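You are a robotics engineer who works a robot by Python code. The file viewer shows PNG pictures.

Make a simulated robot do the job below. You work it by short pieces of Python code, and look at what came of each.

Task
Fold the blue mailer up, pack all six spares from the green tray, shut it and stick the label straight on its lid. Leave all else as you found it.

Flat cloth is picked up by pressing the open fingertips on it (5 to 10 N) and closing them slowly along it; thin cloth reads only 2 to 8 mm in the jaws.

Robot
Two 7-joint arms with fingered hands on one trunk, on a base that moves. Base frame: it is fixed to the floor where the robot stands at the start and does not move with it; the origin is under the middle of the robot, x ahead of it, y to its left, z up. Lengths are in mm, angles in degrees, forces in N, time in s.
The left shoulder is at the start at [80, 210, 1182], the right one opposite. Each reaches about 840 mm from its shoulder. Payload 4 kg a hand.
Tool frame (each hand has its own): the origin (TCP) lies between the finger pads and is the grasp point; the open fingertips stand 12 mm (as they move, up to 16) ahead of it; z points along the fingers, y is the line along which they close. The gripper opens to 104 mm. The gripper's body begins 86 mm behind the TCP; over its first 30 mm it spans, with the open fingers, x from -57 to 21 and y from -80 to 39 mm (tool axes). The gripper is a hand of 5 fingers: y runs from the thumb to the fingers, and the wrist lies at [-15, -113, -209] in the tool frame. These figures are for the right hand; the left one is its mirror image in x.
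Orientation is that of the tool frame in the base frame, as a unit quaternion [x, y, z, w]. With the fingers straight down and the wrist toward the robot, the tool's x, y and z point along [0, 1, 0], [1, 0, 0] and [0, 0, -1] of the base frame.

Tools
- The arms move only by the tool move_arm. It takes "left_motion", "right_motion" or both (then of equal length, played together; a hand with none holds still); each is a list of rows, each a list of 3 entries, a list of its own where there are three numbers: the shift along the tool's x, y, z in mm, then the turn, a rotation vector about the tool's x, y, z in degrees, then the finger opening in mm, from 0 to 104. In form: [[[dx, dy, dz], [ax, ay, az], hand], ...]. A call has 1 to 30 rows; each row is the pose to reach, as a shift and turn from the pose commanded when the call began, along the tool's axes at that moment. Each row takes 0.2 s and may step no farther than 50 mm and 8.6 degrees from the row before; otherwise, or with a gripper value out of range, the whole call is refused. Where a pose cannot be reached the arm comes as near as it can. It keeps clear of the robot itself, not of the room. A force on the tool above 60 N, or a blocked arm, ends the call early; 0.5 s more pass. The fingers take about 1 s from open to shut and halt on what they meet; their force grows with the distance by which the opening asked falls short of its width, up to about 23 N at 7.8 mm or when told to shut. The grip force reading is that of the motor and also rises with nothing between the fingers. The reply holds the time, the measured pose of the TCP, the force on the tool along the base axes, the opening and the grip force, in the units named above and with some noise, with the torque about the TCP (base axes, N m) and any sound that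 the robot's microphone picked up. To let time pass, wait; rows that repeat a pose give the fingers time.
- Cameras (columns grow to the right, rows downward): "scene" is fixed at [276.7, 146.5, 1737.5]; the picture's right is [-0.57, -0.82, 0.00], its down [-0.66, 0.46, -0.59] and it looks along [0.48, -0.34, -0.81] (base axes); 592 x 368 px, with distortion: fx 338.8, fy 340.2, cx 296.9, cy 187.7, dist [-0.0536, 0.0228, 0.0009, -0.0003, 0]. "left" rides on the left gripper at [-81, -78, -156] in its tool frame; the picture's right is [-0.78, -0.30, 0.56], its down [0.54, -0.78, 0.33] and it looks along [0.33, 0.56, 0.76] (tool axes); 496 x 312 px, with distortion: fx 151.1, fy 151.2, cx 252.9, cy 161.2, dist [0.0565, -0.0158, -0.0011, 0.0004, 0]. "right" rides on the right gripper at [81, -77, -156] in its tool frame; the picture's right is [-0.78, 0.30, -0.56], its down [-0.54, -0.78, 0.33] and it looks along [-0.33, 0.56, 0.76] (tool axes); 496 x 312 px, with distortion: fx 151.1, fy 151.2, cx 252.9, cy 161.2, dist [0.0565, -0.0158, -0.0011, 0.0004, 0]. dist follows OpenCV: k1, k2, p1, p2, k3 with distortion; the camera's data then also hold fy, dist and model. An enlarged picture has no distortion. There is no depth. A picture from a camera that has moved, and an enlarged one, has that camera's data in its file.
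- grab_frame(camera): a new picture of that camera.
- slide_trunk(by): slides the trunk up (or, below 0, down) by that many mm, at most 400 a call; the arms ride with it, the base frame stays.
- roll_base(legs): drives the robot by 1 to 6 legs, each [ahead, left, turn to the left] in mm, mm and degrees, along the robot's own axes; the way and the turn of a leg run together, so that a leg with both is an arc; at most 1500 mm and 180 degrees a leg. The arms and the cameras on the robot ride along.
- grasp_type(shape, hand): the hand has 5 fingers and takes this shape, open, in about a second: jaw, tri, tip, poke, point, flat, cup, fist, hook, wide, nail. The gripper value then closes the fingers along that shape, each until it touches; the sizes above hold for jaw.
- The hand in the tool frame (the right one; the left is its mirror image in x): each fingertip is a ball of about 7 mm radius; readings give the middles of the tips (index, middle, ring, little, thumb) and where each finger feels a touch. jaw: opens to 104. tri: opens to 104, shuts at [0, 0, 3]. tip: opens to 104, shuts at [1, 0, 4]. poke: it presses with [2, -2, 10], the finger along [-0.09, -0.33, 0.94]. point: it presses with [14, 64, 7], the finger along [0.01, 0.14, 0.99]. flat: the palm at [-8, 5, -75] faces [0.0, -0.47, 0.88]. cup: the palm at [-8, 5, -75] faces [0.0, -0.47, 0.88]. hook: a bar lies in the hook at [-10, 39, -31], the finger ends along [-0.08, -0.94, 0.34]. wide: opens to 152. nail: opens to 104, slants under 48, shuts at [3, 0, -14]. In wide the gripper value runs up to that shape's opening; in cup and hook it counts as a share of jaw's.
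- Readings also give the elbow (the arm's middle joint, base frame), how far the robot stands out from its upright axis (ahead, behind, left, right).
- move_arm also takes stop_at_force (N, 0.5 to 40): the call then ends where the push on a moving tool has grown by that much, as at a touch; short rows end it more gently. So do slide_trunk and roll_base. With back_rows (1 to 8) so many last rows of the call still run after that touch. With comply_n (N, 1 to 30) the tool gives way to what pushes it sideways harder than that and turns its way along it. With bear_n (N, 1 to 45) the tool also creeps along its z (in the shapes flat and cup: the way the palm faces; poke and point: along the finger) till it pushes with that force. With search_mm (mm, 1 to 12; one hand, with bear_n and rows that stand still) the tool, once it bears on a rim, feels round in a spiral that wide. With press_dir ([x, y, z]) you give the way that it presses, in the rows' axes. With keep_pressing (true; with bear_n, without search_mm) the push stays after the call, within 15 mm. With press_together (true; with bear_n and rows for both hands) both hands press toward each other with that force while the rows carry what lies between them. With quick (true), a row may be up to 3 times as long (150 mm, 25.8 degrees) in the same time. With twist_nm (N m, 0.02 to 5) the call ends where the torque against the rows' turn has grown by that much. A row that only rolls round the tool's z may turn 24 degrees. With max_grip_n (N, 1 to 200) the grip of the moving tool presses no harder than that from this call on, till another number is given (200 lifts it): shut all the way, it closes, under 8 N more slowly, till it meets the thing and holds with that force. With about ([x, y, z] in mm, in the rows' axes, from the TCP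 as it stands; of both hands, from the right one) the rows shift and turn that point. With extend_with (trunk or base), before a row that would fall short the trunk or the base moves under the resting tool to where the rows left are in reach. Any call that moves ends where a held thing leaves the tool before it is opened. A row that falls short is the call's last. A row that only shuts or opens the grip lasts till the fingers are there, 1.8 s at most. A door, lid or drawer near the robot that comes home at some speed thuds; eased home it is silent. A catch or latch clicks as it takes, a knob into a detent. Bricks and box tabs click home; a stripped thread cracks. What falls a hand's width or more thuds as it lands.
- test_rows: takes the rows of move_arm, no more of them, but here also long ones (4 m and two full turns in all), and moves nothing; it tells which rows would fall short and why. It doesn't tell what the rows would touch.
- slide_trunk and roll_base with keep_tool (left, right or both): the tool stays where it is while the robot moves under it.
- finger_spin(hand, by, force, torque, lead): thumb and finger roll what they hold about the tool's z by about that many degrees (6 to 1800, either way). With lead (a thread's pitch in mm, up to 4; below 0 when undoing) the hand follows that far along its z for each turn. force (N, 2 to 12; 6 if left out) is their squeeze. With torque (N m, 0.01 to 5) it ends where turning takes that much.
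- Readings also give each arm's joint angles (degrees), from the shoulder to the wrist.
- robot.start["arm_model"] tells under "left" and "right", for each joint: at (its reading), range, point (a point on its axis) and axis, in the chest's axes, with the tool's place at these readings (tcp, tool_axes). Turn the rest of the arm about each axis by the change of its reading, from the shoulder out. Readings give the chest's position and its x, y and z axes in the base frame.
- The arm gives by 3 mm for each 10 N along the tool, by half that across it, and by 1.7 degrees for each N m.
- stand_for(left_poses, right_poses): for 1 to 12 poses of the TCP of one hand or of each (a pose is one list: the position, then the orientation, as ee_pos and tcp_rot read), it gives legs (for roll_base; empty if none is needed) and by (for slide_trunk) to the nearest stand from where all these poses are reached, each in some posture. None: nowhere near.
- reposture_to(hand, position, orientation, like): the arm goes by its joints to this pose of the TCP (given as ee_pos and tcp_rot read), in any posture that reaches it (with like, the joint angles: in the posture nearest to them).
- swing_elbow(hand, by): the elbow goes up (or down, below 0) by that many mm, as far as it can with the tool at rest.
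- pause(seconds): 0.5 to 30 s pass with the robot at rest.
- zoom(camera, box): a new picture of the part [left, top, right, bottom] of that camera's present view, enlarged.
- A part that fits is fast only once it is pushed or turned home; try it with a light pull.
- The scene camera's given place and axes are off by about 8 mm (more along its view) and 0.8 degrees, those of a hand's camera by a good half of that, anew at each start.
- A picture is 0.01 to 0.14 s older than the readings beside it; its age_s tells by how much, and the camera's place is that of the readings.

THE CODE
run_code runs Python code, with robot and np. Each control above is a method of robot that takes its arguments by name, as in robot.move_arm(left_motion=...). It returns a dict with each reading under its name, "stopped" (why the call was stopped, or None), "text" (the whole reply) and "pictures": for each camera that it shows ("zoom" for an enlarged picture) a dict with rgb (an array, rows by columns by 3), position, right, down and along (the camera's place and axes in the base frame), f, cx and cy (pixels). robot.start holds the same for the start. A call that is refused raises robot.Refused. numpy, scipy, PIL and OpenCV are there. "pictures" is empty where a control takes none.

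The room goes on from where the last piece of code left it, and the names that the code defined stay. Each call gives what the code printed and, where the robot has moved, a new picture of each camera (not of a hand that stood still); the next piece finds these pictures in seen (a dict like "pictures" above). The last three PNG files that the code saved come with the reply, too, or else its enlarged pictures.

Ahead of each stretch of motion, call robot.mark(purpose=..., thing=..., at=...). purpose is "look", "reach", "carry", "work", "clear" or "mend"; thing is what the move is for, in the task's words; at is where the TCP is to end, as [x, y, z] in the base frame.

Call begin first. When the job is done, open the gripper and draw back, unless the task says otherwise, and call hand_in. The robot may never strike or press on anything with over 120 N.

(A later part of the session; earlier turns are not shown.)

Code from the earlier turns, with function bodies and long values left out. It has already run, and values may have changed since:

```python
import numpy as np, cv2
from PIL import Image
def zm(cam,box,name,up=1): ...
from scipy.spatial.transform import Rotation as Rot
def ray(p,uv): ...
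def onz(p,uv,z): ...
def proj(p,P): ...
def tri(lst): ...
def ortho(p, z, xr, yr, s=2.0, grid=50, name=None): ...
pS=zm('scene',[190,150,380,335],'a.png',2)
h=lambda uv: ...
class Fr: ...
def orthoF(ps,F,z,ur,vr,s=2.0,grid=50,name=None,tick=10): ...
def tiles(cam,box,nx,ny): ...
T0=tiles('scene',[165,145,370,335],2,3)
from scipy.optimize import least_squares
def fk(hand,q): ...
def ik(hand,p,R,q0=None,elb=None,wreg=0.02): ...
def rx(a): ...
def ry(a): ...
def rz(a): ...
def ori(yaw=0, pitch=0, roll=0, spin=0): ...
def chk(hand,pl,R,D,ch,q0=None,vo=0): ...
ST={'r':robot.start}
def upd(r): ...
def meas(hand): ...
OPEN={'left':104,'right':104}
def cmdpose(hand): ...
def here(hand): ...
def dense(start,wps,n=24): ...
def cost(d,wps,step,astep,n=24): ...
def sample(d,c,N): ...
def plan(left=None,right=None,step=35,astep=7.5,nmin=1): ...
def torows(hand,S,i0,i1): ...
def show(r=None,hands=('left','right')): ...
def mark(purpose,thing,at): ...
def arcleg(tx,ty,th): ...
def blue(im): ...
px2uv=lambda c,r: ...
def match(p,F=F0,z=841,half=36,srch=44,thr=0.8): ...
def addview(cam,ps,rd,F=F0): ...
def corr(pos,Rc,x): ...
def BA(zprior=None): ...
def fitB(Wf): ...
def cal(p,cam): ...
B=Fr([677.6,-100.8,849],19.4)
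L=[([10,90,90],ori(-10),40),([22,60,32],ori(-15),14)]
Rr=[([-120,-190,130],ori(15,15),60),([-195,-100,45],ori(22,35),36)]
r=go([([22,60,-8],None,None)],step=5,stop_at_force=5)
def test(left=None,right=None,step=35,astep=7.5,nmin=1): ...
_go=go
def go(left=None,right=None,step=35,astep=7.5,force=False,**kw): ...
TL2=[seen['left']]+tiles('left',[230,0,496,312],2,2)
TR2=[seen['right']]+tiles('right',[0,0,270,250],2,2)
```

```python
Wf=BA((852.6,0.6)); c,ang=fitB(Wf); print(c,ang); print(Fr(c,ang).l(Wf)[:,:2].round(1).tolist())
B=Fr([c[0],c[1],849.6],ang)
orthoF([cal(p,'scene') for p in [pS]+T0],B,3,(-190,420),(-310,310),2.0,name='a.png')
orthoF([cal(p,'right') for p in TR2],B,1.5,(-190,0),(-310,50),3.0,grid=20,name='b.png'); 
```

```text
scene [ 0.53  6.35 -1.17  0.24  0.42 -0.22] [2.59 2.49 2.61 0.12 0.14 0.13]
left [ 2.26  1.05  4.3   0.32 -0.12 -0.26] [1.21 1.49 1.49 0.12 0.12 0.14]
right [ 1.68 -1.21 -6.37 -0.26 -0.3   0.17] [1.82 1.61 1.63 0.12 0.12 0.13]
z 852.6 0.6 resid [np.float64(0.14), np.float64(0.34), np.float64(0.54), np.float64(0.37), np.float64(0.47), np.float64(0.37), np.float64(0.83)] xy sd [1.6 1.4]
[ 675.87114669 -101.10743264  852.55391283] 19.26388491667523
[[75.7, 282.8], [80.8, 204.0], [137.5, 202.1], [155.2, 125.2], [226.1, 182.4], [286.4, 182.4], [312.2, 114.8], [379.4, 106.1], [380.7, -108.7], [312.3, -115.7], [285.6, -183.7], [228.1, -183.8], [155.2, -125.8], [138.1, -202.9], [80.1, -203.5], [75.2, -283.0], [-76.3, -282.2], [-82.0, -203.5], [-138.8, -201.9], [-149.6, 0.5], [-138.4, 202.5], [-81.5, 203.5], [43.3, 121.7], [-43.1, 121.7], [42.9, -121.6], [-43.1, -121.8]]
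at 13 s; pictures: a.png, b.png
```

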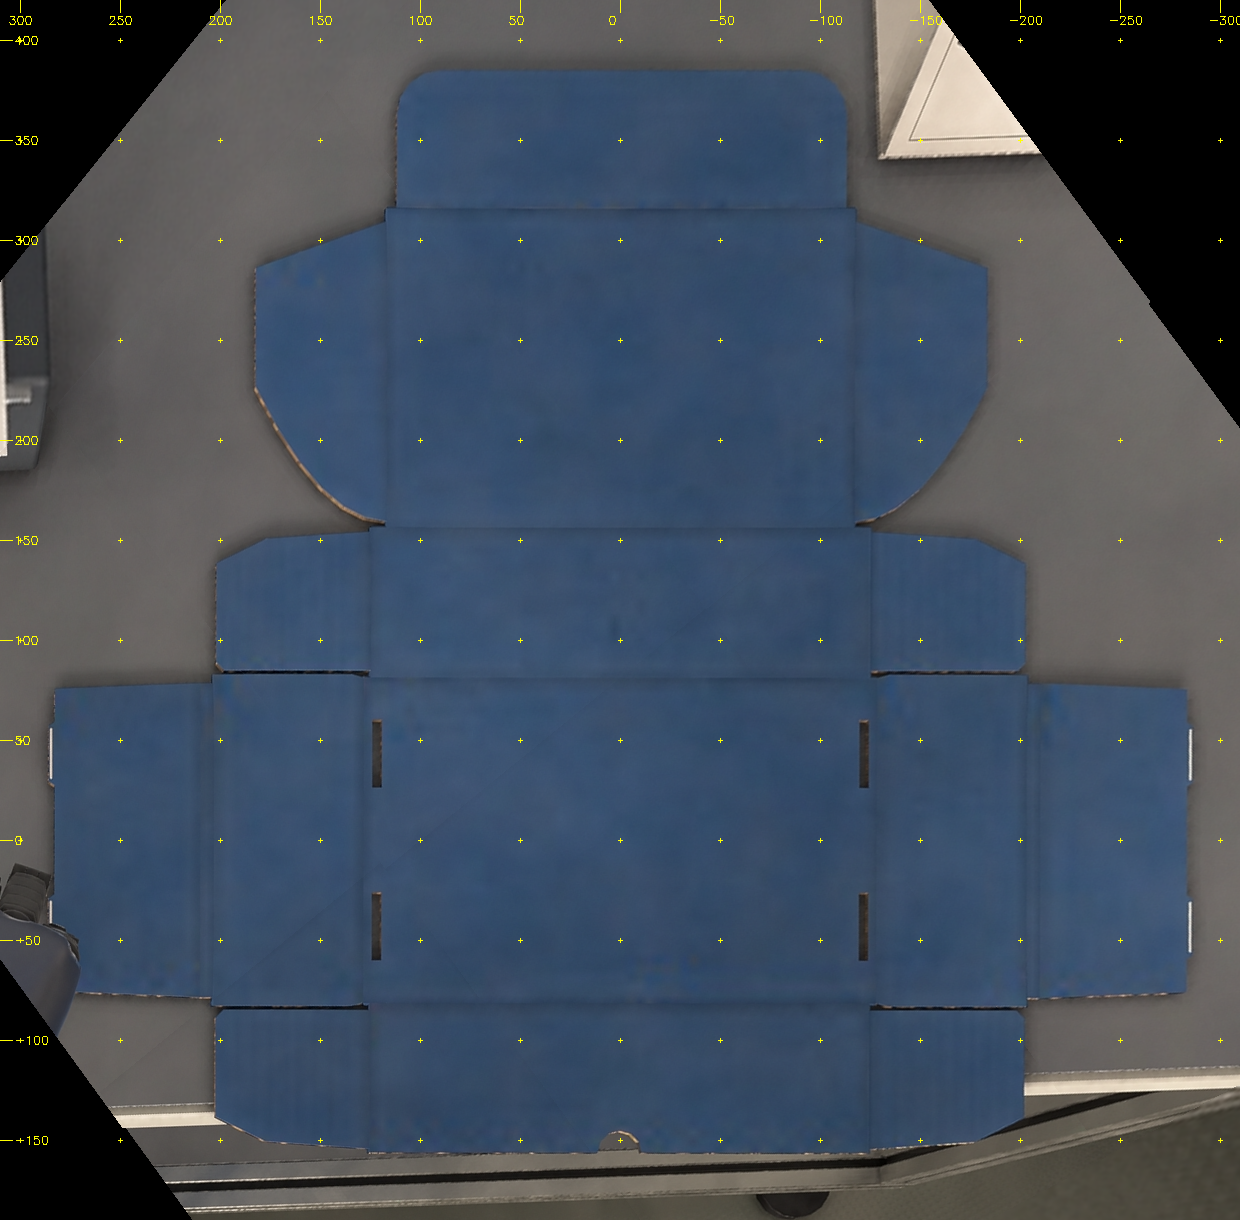

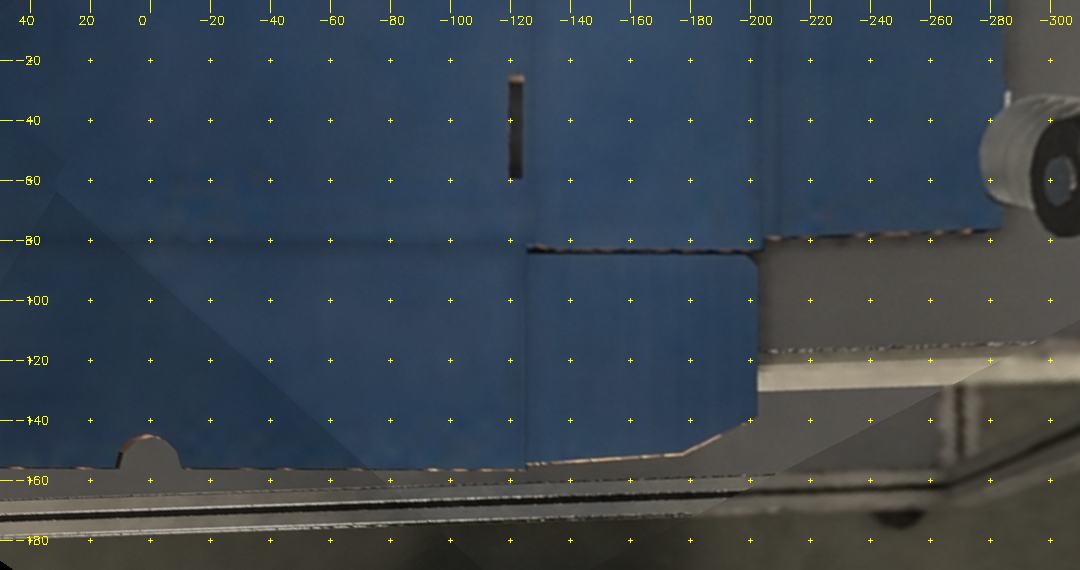

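```python
def press(hand,n=9,rows=3,**kw):
    r=upd(robot.move_arm(**{hand+'_motion':[[[0,0,0],[0,0,0],OPEN[hand]]]*rows},bear_n=n,keep_pressing=True,**kw)); show(r,(hand,)); return r
Rf=ori(45,28)
W=[([-125,-140,95],ori(38,22),50),([-160,-92,18],Rf,40)]
print(test(right=W))
print(test(right=W+[([-150,-85,-4],Rf,40),([-130,-85,5],Rf,40),([-110,-85,50],Rf,40),([-60,-85,80],ori(40,20),40),([-35,-85,70],ori(35,15),40)]))
```

```text
(False, "7 rows: right hand would fall short: row 1, 2, 3, 4, 5, 6, 7 (row 1: the arm would meet the robot's body; short by 24.0 mm and 7.0 degrees; another posture of the arm reaches the last pose; with extend_with the robot looks for a place from which the rows are in reach)")
(False, "13 rows: right hand would fall short: row 1, 2, 3, 4, 5, 6, 7, 8 (row 1: the arm would meet the robot's body; short by 24.0 mm and 7.0 degrees; another posture of the arm reaches the last pose; with extend_with the robot looks for a place from which the rows are in reach)")
at 13 s; pictures: scene
```

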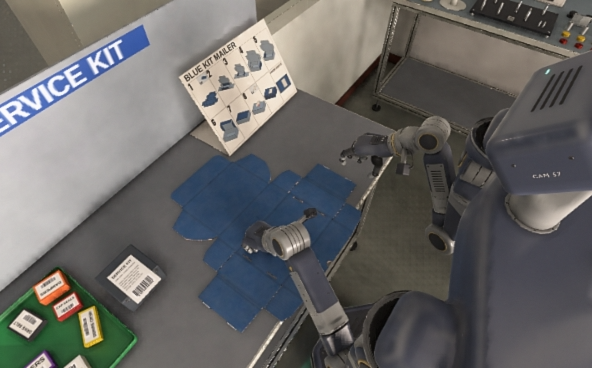

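```python
for yaw,pit,v in ((45,28,-92),(50,28,-92),(55,28,-92),(55,28,-80),(50,24,-85)):
    Rf=ori(yaw,pit)
    W=[([-100,-190,125],ori(30,15),56),([-135,-130,70],ori(yaw,pit-6),46),([-160,v,18],Rf,40)]
    print(yaw,pit,v,test(right=W+[([-150,v+7,-4],Rf,40),([-130,v+7,5],Rf,40),([-110,v+7,50],Rf,40),([-60,v+7,80],ori(yaw-5,20),40),([-35,v+7,70],ori(yaw-10,15),40)]))
```

```text
45 28 -92 (True, '13 rows: every row is in reach')
50 28 -92 (True, '13 rows: every row is in reach')
55 28 -92 (True, '14 rows: every row is in reach')
55 28 -80 (True, '14 rows: every row is in reach')
50 24 -85 (True, '13 rows: every row is in reach')
at 13 s; pictures: scene
```

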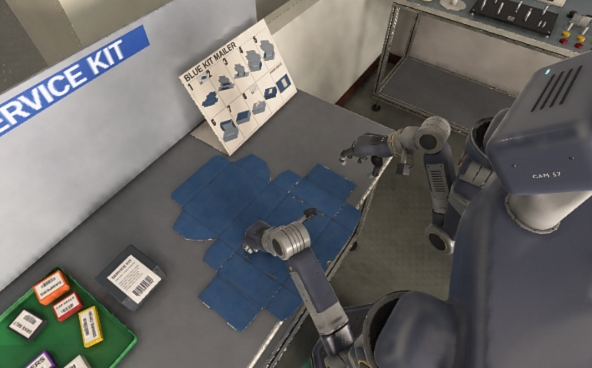

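```python
mark('work','blue mailer',B.l(ST['r']['left_ee_pos']))
r=press('left',9)
Rf=ori(47,28)
mark('reach','blue mailer front wall',[-160,-88,20])
r=go(right=[([-100,-190,125],ori(30,15),56),([-135,-130,70],ori(47,22),46),([-160,-88,20],Rf,40)])
print(r['right_fingertips'])
def tips(hand):
    p,R=meas(hand); return B.l(np.array(ST['r'][hand+'_fingertips'])@R.T+p).round(1)
print(tips('right'))
b=zm('right',[200,110,340,260],'b.png',2)
a=zm('scene',[290,190,380,260],'a.png',2)
```

```text
t=14.2 stopped=None
 left: p=[20.9, 68.6, 15.0] F=[-0.7, 0.8, 9.7] gap=14.7 grip=0.1 q=[-12, 10, -11, 105, -8, -78, 16] elb=[-333.0, 207.0, 81.0]
  | left_mean force: [-0.6, 0.54, 5.97]
  | left_still pressing with: 9
  | left_touch: [[-9.9, 14.9, 11.9], -, -, -, [-2.5, -17.8, 11.2]]
  | right_mean force: [0.39, 0.4, -0.35]
  | left joints allow a turn about the tool's z of: [210.0, -180.0]
t=16.3 stopped=None
 left: p=[21.1, 69.1, 15.0] F=[-1.5, 0.7, 7.4] gap=14.2 grip=0.0 q=[-13, 10, -11, 104, -8, -79, 16] elb=[-333.0, 205.0, 84.0]
 right: p=[-160.2, -87.0, 21.5] F=[0.6, 0.2, -0.2] gap=40.0 grip=0.1 q=[73, -48, -18, 124, 49, -98, -107] elb=[-437.0, 13.0, 196.0]
  | left_still pressing with: 9
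  | left_touch: [[-10.1, 14.8, 11.8], -, -, -, [-4.2, -18.1, 12.4]]
  | right joints allow a turn about the tool's z of: [30.0, -10.0]
[[1.8, 27.2, -14.9], [-8.8, -3.7, -47.6], [-25.0, -6.4, -55.3], [-37.1, -8.8, -61.7], [2.0, -26.4, -15.2]]
[[-149.9  -73.3   47.4]
 [-171.3 -111.6   61.8]
 [-163.5 -127.1   67.4]
 [-158.2 -139.1   72. ]
 [-182.4 -107.9   22.6]]
at 16 s; pictures: scene, right, b.png, a.png
```

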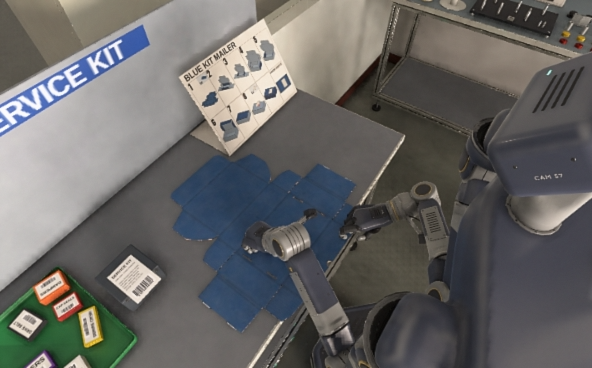

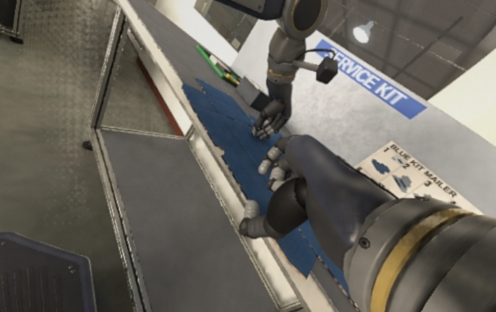

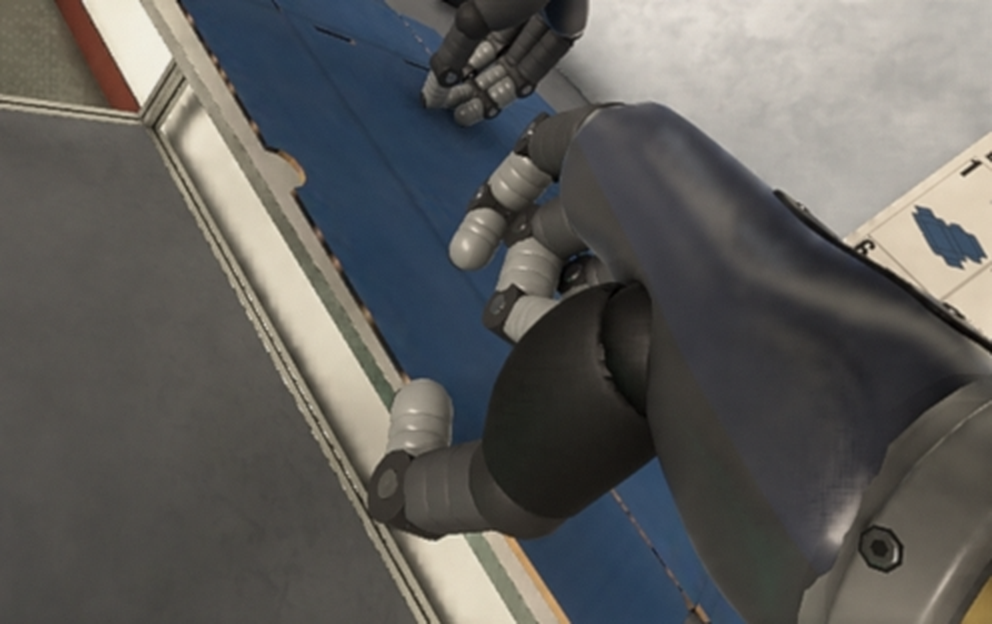

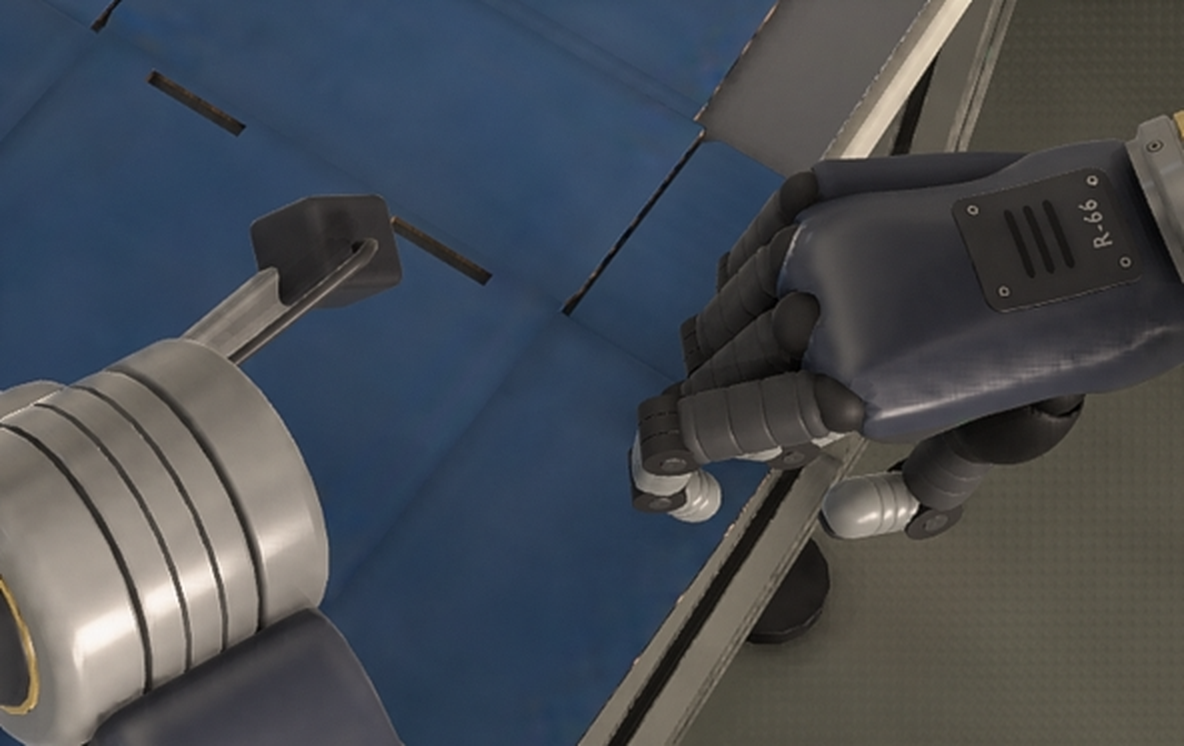

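```python
TH=np.array([2,-26.4,-15.2]); IX=np.array([1.8,27.2,-14.9])
def at(pt,R,tip,op=None,step=None):
    w=(np.array(pt,float)-R@np.array(tip,float),R,op)
    return w if step is None else w+(step,)
def fw(th,r=66,off=8.5,v=-95):
    a=np.radians(th); return [-81.3-r*np.cos(a)-off*np.sin(a),v,1.5+r*np.sin(a)-off*np.cos(a)]
W=[at([-172,-103,-9],Rf,TH,40,16),at([-149,-95,-9],Rf,TH,40,12)]+[at(fw(t),Rf,TH,40,12) for t in range(5,116,10)]
mark('work','blue mailer front wall',W[-1][0])
r=go(right=W,hold=4)
print(tips('right'), r['right_moment'])
```

```text
t=20.8 stopped=None
 left: p=[21.4, 67.8, 18.6] F=[2.5, 2.1, 6.5] gap=15.4 grip=0.0 q=[-13, 10, -11, 105, -8, -79, 16] elb=[-329.0, 204.0, 83.0]
 right: p=[-37.8, -73.3, 59.9] F=[-1.4, -1.6, -3.4] gap=40.9 grip=0.1 q=[86, -32, -57, 118, 38, -88, -81] elb=[-391.0, -42.0, 131.0]
  | left_mean force: [2.57, 1.87, 7.27]
  | left_still pressing with: 9
  | left_touch: [-, -, -, -, [-4.1, -20.8, 11.8]]
  | right_mean force: [-1.64, -3.68, -3.31]
  | right_touch: [-, -, -, -, [-0.2, -22.9, -15.6]]
  | right joints allow a turn about the tool's z of: [60.0, -30.0]
[[ -27.7  -59.8   84.4]
 [ -48.7  -98.2  100.1]
 [ -40.9 -113.7  105.6]
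 [ -35.9 -124.4  111.2]
 [ -61.2  -94.3   60. ]] [0.11, -0.02, 0.02]
at 21 s; pictures: scene, right, left
```

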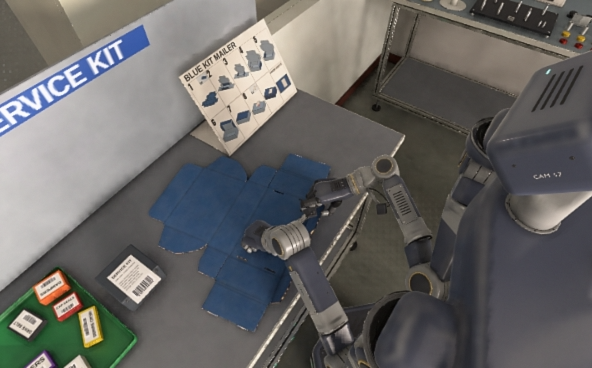

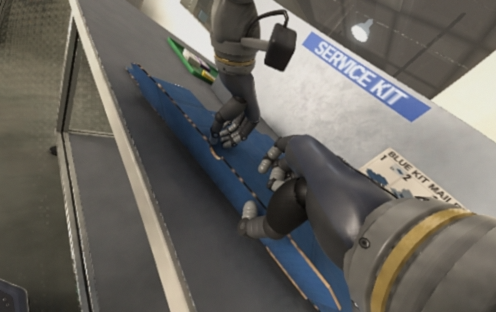

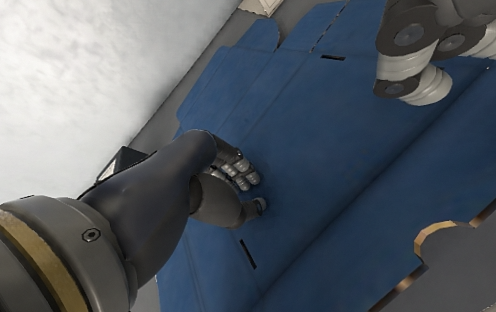

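```python
def sc(box=(140,135,370,345),nx=2,ny=3): return [cal(seen['scene'] if False else robot.grab_frame(camera='scene')['pictures']['scene'],'scene')]+[cal(p,'scene') for p in tiles('scene',list(box),nx,ny)]
S1=sc()
orthoF(S1,B,3,(-190,460),(-310,340),1.7,name='a.png')
zm('scene',[140,135,370,345],'b.png',2)
zm('right',[110,40,370,312],'c.png',2);
```

```text
at 21 s; pictures: a.png, b.png, c.png
```

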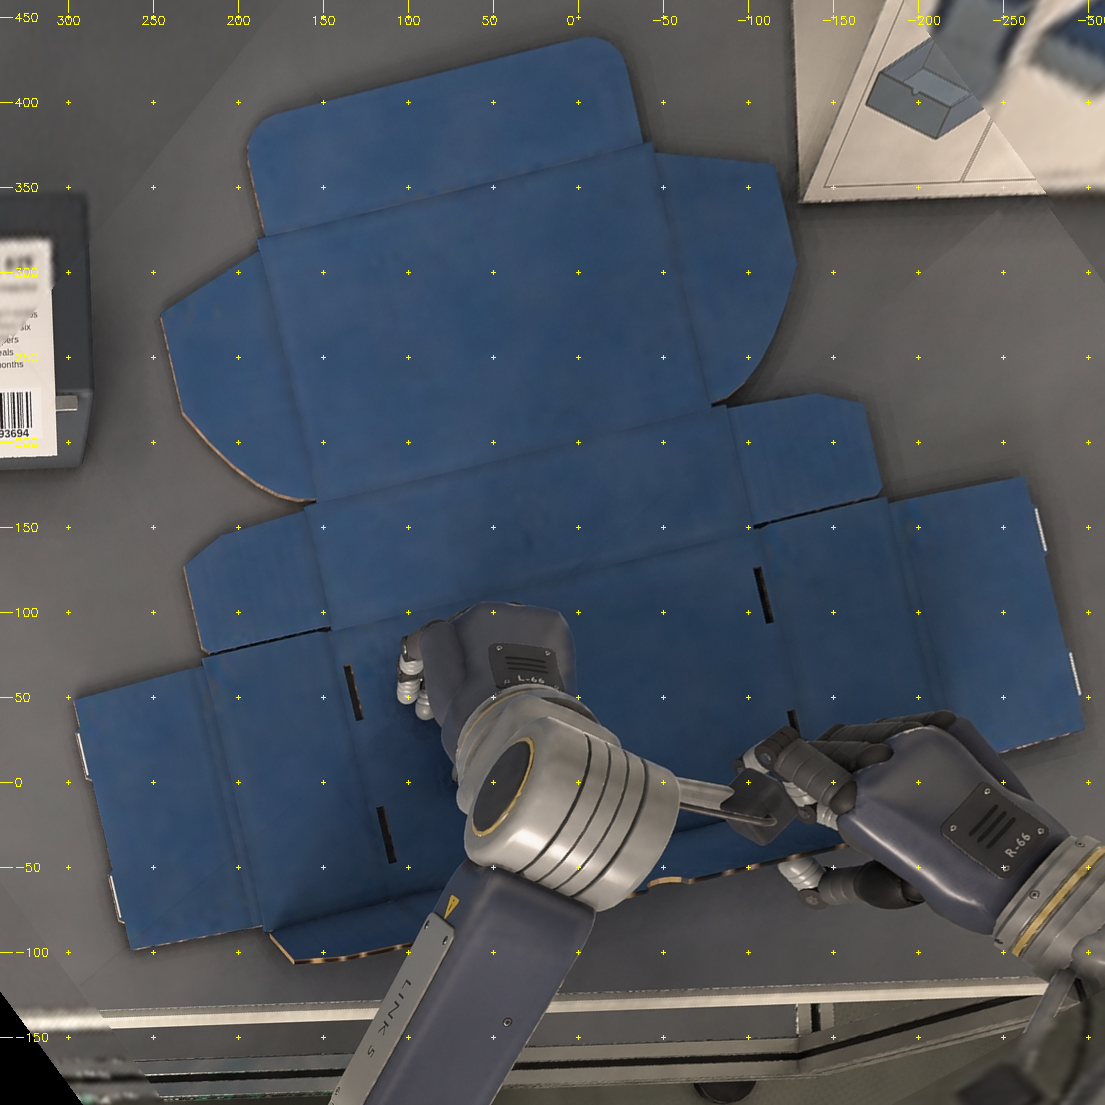

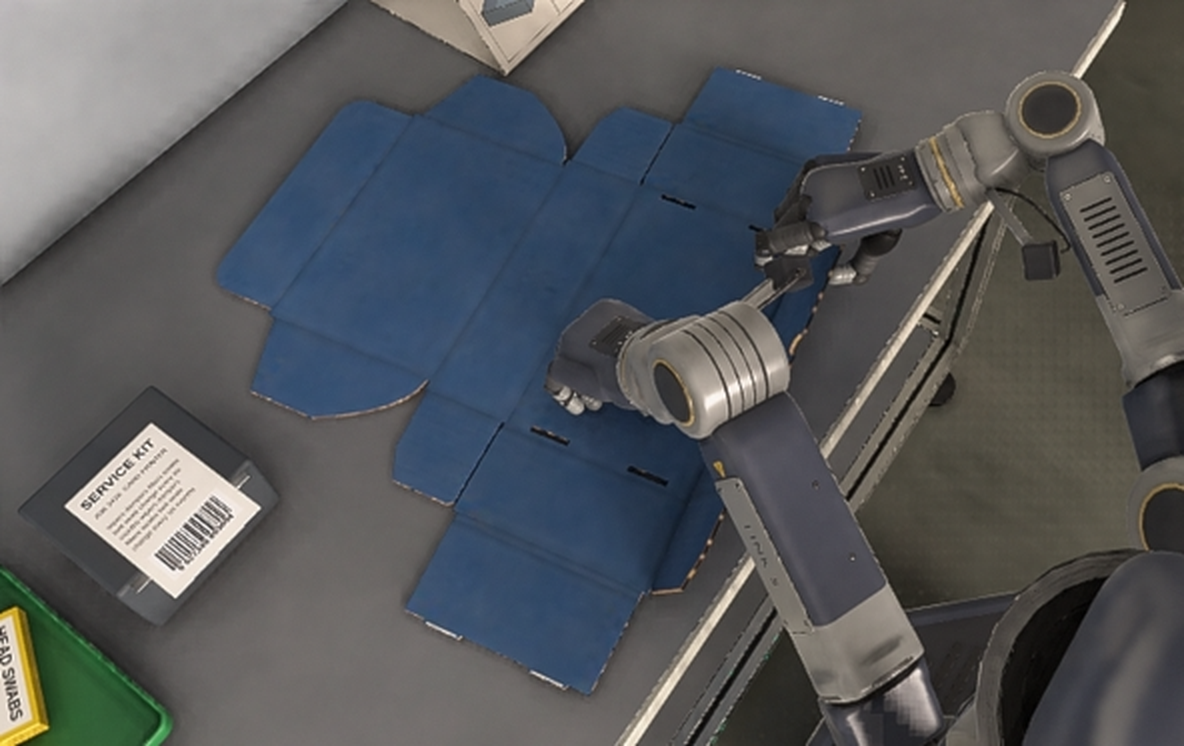

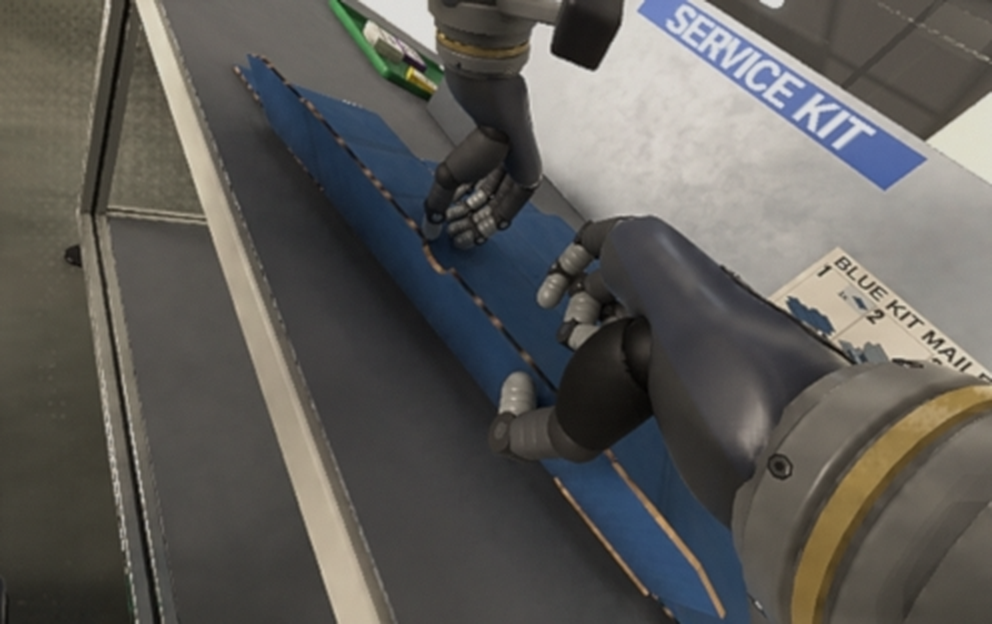

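```python
# flat coordinates (u,v), mid-plane; hinge: (parent, point, outward direction)
def mir(P): return [(u,-v) for u,v in P]
earF=[(-85,125),(-85,200),(-87.5,202.5),(-138.7,202.5),(-150.5,177),(-154.3,125)]
earB=[(-u,v) for u,v in earF]
side=[(-82.7,128.5),(-82.7,203.5),(82.7,203.5),(82.7,128.5)]
spine=[(-79,203.5),(-79,209.5),(79,209.5),(79,203.5)]
inner=[(-79,209.5),(-76,282.7),(-56,282.7),(-56,285.5),(-30,285.5),(-30,282.7),(30,282.7),(30,285.5),(56,285.5),(56,282.7),(76,282.7),(79,209.5)]
flap=[(159.5,117),(161.5,127),(167,138),(176,149),(199,166.5),(226.5,183),(286,183),(309.5,117)]
PAN={'base':(None,None,None,[(-81.3,-128.5),(-81.3,128.5),(81.3,128.5),(81.3,-128.5)]),
'front':('base',(-81.3,0),(-1,0),[(-81.3,-125),(-156.4,-125),(-156.4,-10),(-149,-7),(-146,0),(-149,7),(-156.4,10),(-156.4,125),(-81.3,125)]),
'back':('base',(81.3,0),(1,0),[(81.3,-125),(156.4,-125),(156.4,125),(81.3,125)]),
'lid':('back',(156.4,0),(1,0),[(156.4,-117),(316,-117),(316,117),(156.4,117)]),
'tuck':('lid',(316,0),(1,0),[(316,-112.5),(368,-112.5),(380,-108),(385,-96),(385,96),(380,108),(368,112.5),(316,112.5)])}
for s,n in ((1,'L'),(-1,'R')):
    m=(lambda P:P) if s==1 else mir
    PAN['ef'+n]=('front',(0,125*s),(0,s),m(earF)); PAN['eb'+n]=('back',(0,125*s),(0,s),m(earB))
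    PAN['side'+n]=('base',(0,128.5*s),(0,s),m(side)); PAN['sp'+n]=('side'+n,(0,203.5*s),(0,s),m(spine)); PAN['in'+n]=('sp'+n,(0,209.5*s),(0,s),m(inner))
    PAN['fl'+n]=('lid',(0,117*s),(0,s),m(flap))
SLOTS=[[(a*26.5,s*119.3),(a*60,s*119.3),(a*60,s*124.1),(a*26.5,s*124.1)] for a in (1,-1) for s in (1,-1)]
def pT(name,st):
    par,pt,d,_=PAN[name]
    if par is None:
        return rz(st.get('yaw',0))@ry(st.get('tilt',0))@rx(st.get('roll',0)), np.array([st.get('u',0),st.get('v',0),1.5+st.get('w',0)])
    R,t=pT(par,st); ax=np.cross([d[0],d[1],0],[0,0,1.]); Ri=Rot.from_rotvec(ax*np.radians(st.get(name,0))).as_matrix(); p=np.array([pt[0],pt[1],0])
    return R@Ri, R@(p-Ri@p)+t
def pp(name,uv,st,n=0):
    R,t=pT(name,st); uv=np.array(uv,float).reshape(-1,2); return (np.c_[uv,np.full(len(uv),n)]@R.T+t).squeeze()
def overlay(p,st,name=None,up=2,only=None,n=1.5):
    im=cv2.resize(p['rgb'],None,fx=up,fy=up,interpolation=cv2.INTER_CUBIC)
    polys=[(k,v[3]) for k,v in PAN.items() if only is None or k in only]+[('base',s) for s in SLOTS]
    for k,P in polys:
        P=np.array(list(P)+[P[0]],float); Q=np.concatenate([np.linspace(P[i],P[i+1],max(2,int(np.linalg.norm(P[i+1]-P[i])/5))) for i in range(len(P)-1)])
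        uv=(proj(p,B.w(pp(k,Q,st,n)))+0.5)*up-0.5
        for a in uv:
            if abs(a).max()<5000: cv2.circle(im,(int(round(a[0])),int(round(a[1]))),1,(255,60,60),-1)
    if name: Image.fromarray(im).save(name)
    return im
def fit(obs,st,free,up=2):
    # obs: (picture, pixel in the enlarged copy, panel, flat uv)
    def res(x):
        s=dict(st); s.update(zip(free,x)); o=[]
        for p,px,k,uv in obs:
            d=ray(p,(np.array(px)+0.5)/up-0.5)[0]; o.append(np.cross(B.w(pp(k,uv,s,1.0))-p['position'],d))
        return np.concatenate(o)
    s=least_squares(res,[st.get(k,0) for k in free],loss='soft_l1'); o=dict(st); o.update(zip(free,s.x.round(1).tolist()))
    print({k:o[k] for k in free},'res',np.linalg.norm(res(s.x).reshape(-1,3),axis=1).round(1)); return o
def Z(cam,box,name=None,up=2):
    p=cal(robot.zoom(camera=cam,box=list(box))['pictures']['zoom'],cam)
    if name: Image.fromarray(p['rgb']).resize((p['rgb'].shape[1]*up,p['rgb'].shape[0]*up),Image.LANCZOS).save(name)
    return p
ps=Z('scene',[140,135,370,345]); pr=Z('right',[110,40,370,312])
obs=[(ps,(412,114),'lid',(316,-117)),(ps,(270,309),'lid',(316,117)),(ps,(251,394),'flL',(286,183)),(ps,(716,68),'inR',(76,-282.7)),(ps,(862,114),'inR',(-76,-282.7)),(ps,(406,607),'inL',(76,282.7)),(ps,(586,694),'inL',(-76,282.7)),(ps,(549,436),'base',(43.2,121.7)),(ps,(648,476),'base',(-43.2,121.7)),(ps,(678,202),'base',(43.2,-121.7)),(ps,(682,590),'efL',(-138.7,202.5)),(ps,(796,345),'front',(-149,0)),(pr,(722,615),'efR',(-138.7,-202.5)),(pr,(440,272),'front',(-149,0)),(pr,(252,55),'efL',(-138.7,202.5))]
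st=fit(obs,{'yaw':12,'front':50},['u','v','w','yaw','tilt','roll','front','back'])
overlay(ps,st,'a.png'); overlay(pr,st,'b.png');
```

```text
{'u': 39.5, 'v': 3.3, 'w': 2.7, 'yaw': 12.9, 'tilt': 1.0, 'roll': -1.1, 'front': 57.2, 'back': 1.7} res [3.2 2.8 3.7 0.2 0.6 1.4 2.7 0.9 1.3 0.9 2.9 1.6 2.2 3.1 1.1]
at 21 s; pictures: a.png, b.png
```

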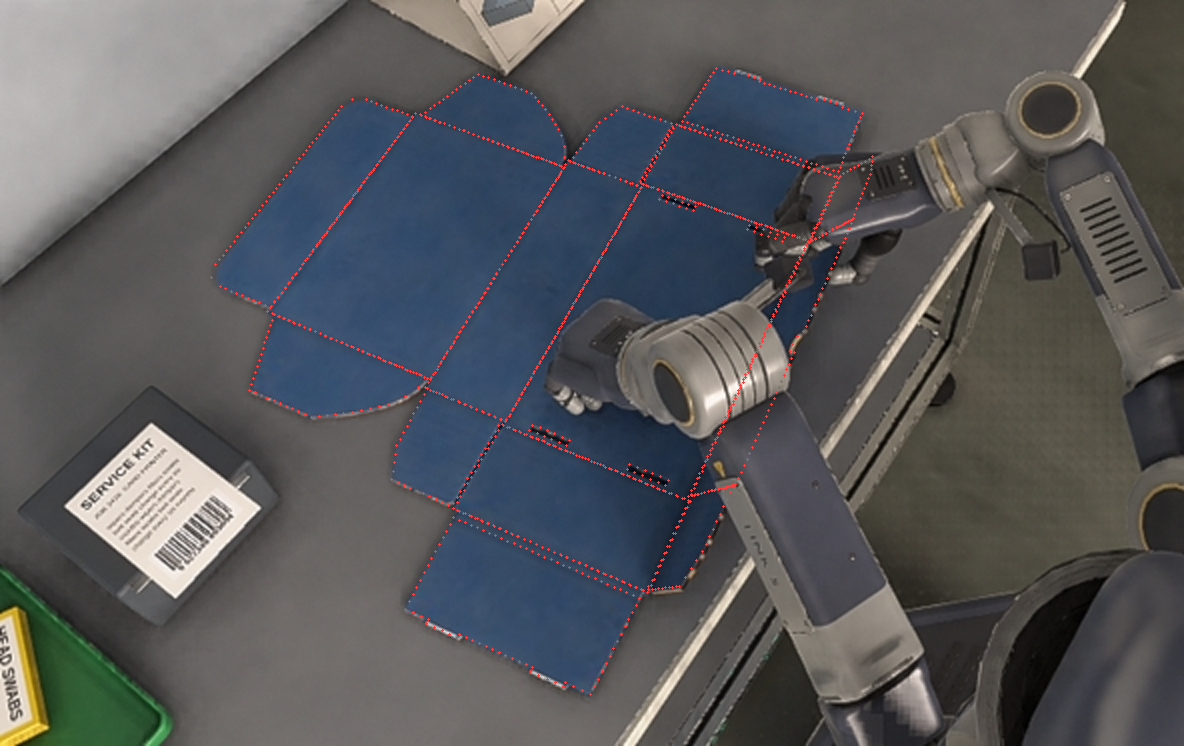

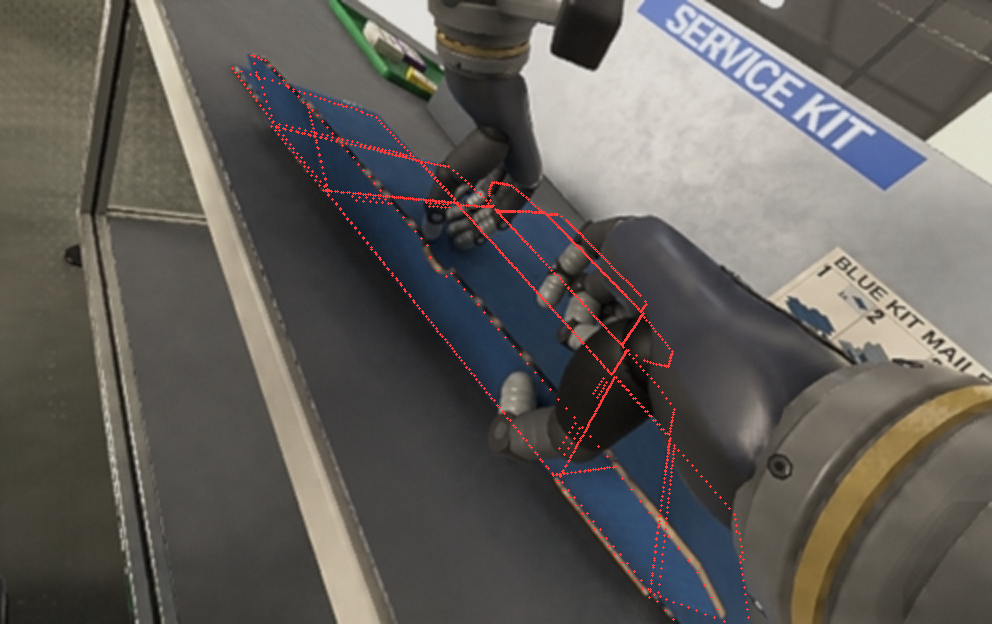

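```python
B0=B
def reframe(st):
    global B
    o=B.w([st.get('u',0),st.get('v',0),0]); B=Fr(o,B.ang+st.get('yaw',0))
    s={k:v for k,v in st.items() if k not in ('u','v','yaw')}; return s
st=reframe({'u':39.5,'v':3.3,'yaw':12.9,'front':56})
show(); print(tips('right'),tips('left'))
Rf=ori(35,28)
L=[([-8,60,36],ori(-40),30),([-4,35,36],ori(-80),96),([-4,32,24],ori(-88),104)]
Rr=[at([-142,-80,40],Rf,TH,40),at([-154,-95,20],Rf,TH,40)]
print(test(L,Rr))
mark('mend','blue mailer',L[-1][0])
r=go(L,Rr)
ps=Z('scene',[140,135,370,345],'a.png'); pr=Z('right',[110,40,370,312],'b.png')
```

```text
t=20.8 stopped=None
 left: p=[-3.2, 67.0, 18.6] F=[2.9, 1.5, 6.5] gap=15.4 grip=0.0 q=[-13, 10, -11, 105, -8, -79, 16] elb=[-314.0, 278.0, 83.0]
 right: p=[-92.4, -57.4, 59.9] F=[-1.7, -1.3, -3.4] gap=40.9 grip=0.1 q=[86, -32, -57, 118, 38, -88, -81] elb=[-430.0, 52.0, 131.0]
  | left_mean force: [2.57, 1.87, 7.27]
  | left_still pressing with: 9
  | left_touch: [-, -, -, -, [-4.1, -20.8, 11.8]]
  | right_mean force: [-1.64, -3.68, -3.31]
  | right_touch: [-, -, -, -, [-0.2, -22.9, -15.6]]
  | right joints allow a turn about the tool's z of: [60.0, -30.0]
[[ -79.6  -46.5   84.4]
 [-108.7  -79.3  100.1]
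 [-104.5  -96.1  105.6]
 [-102.  -107.7  111.2]
 [-120.   -72.7   60. ]] [[  8.5  57.1  14.4]
 [ 13.9  72.   14.4]
 [ 20.3  87.5  18.9]
 [ 26.8 101.1  30.7]
 [-19.9  73.1  15.2]]
(True, '10 rows: every row is in reach')
t=24.1 stopped=None
 left: p=[-6.1, 31.8, 20.6] F=[-0.5, -0.4, 0.0] gap=97.7 grip=0.0 q=[-2, 26, -10, 86, 37, -92, -55] elb=[-240.0, 267.0, 103.0]
 right: p=[-131.1, -80.1, 19.4] F=[0.6, 0.6, -1.2] gap=40.3 grip=0.0 q=[84, -32, -42, 115, 44, -93, -93] elb=[-435.0, 56.0, 136.0]
  | left joints allow a turn about the tool's z of: [140.0, -240.0]
  | right joints allow a turn about the tool's z of: [70.0, -270.0]
at 25 s; pictures: scene, right, left, a.png, b.png
```

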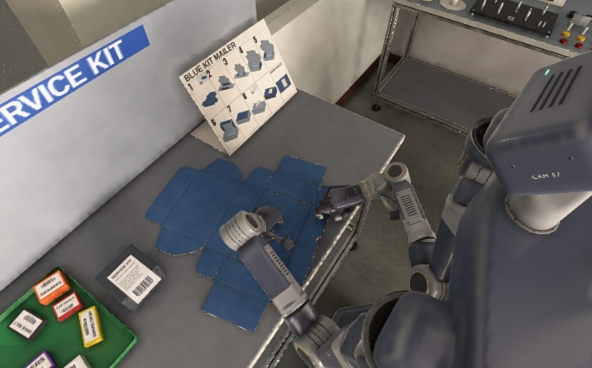

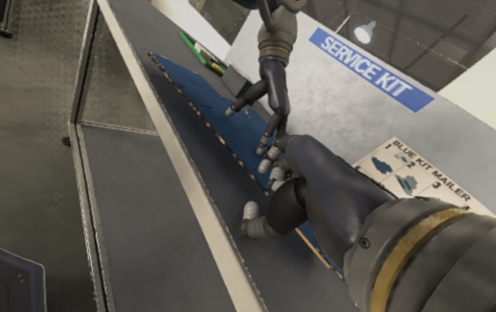

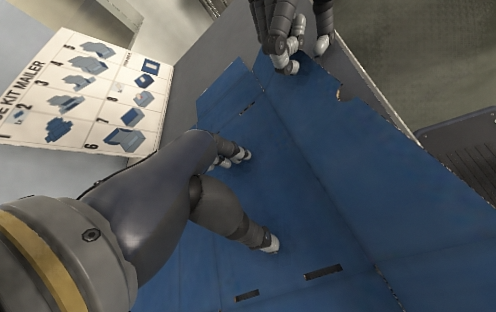

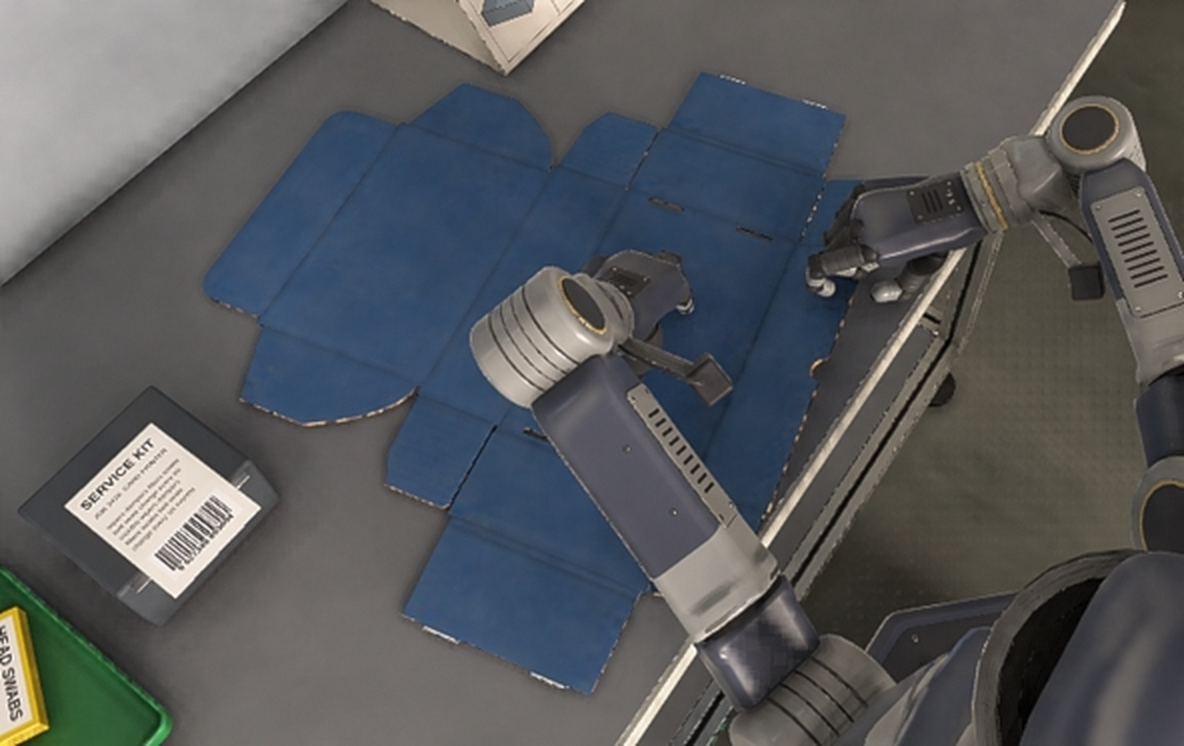

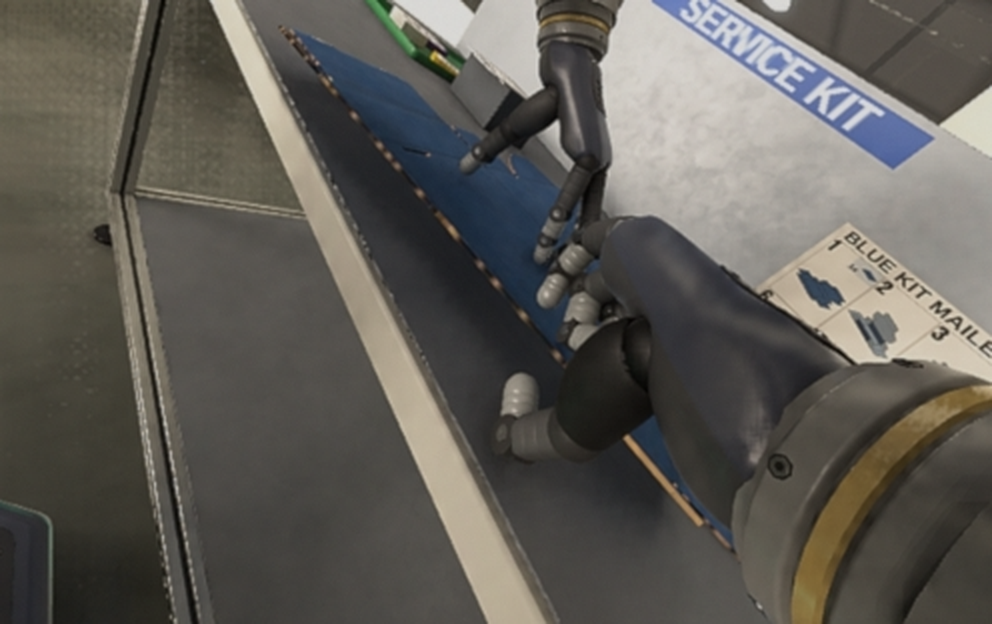

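```python
pl=Z('left',[190,0,496,312],'c.png')
obs=[(ps,(402,123),'lid',(316,-117)),(ps,(259,319),'lid',(316,117)),(ps,(240,401),'flL',(286,183)),(ps,(702,73),'inR',(76,-282.7)),(ps,(845,115),'inR',(-76,-282.7)),(ps,(403,610),'inL',(76,282.7)),(ps,(588,694),'inL',(-76,282.7)),(ps,(754,233),'base',(-43.2,-121.7)),(ps,(666,204),'base',(43.2,-121.7)),(ps,(817,368),'front',(-149,0)),(pr,(700,523),'efR',(-138.7,-202.5)),(pr,(447,228),'front',(-149,0))]
st=fit(obs,{'front':20},['u','v','yaw','front'])
overlay(ps,st,'a.png'); overlay(pr,st,'b.png'); overlay(pl,st,'c.png'); print(tips('right'))
```

```text
{'u': 7.2, 'v': 1.9, 'yaw': 1.5, 'front': 25.5} res [1.3 2.1 1.9 2.4 1.4 1.9 1.5 0.6 0.4 1.4 1.9 0.2]
[[-118.6  -68.8   43.9]
 [-147.3 -101.9   59.7]
 [-143.  -118.6   65.3]
 [-140.3 -130.1   71. ]
 [-157.6  -97.8   19.6]]
at 27 s; pictures: a.png, b.png, c.png
```

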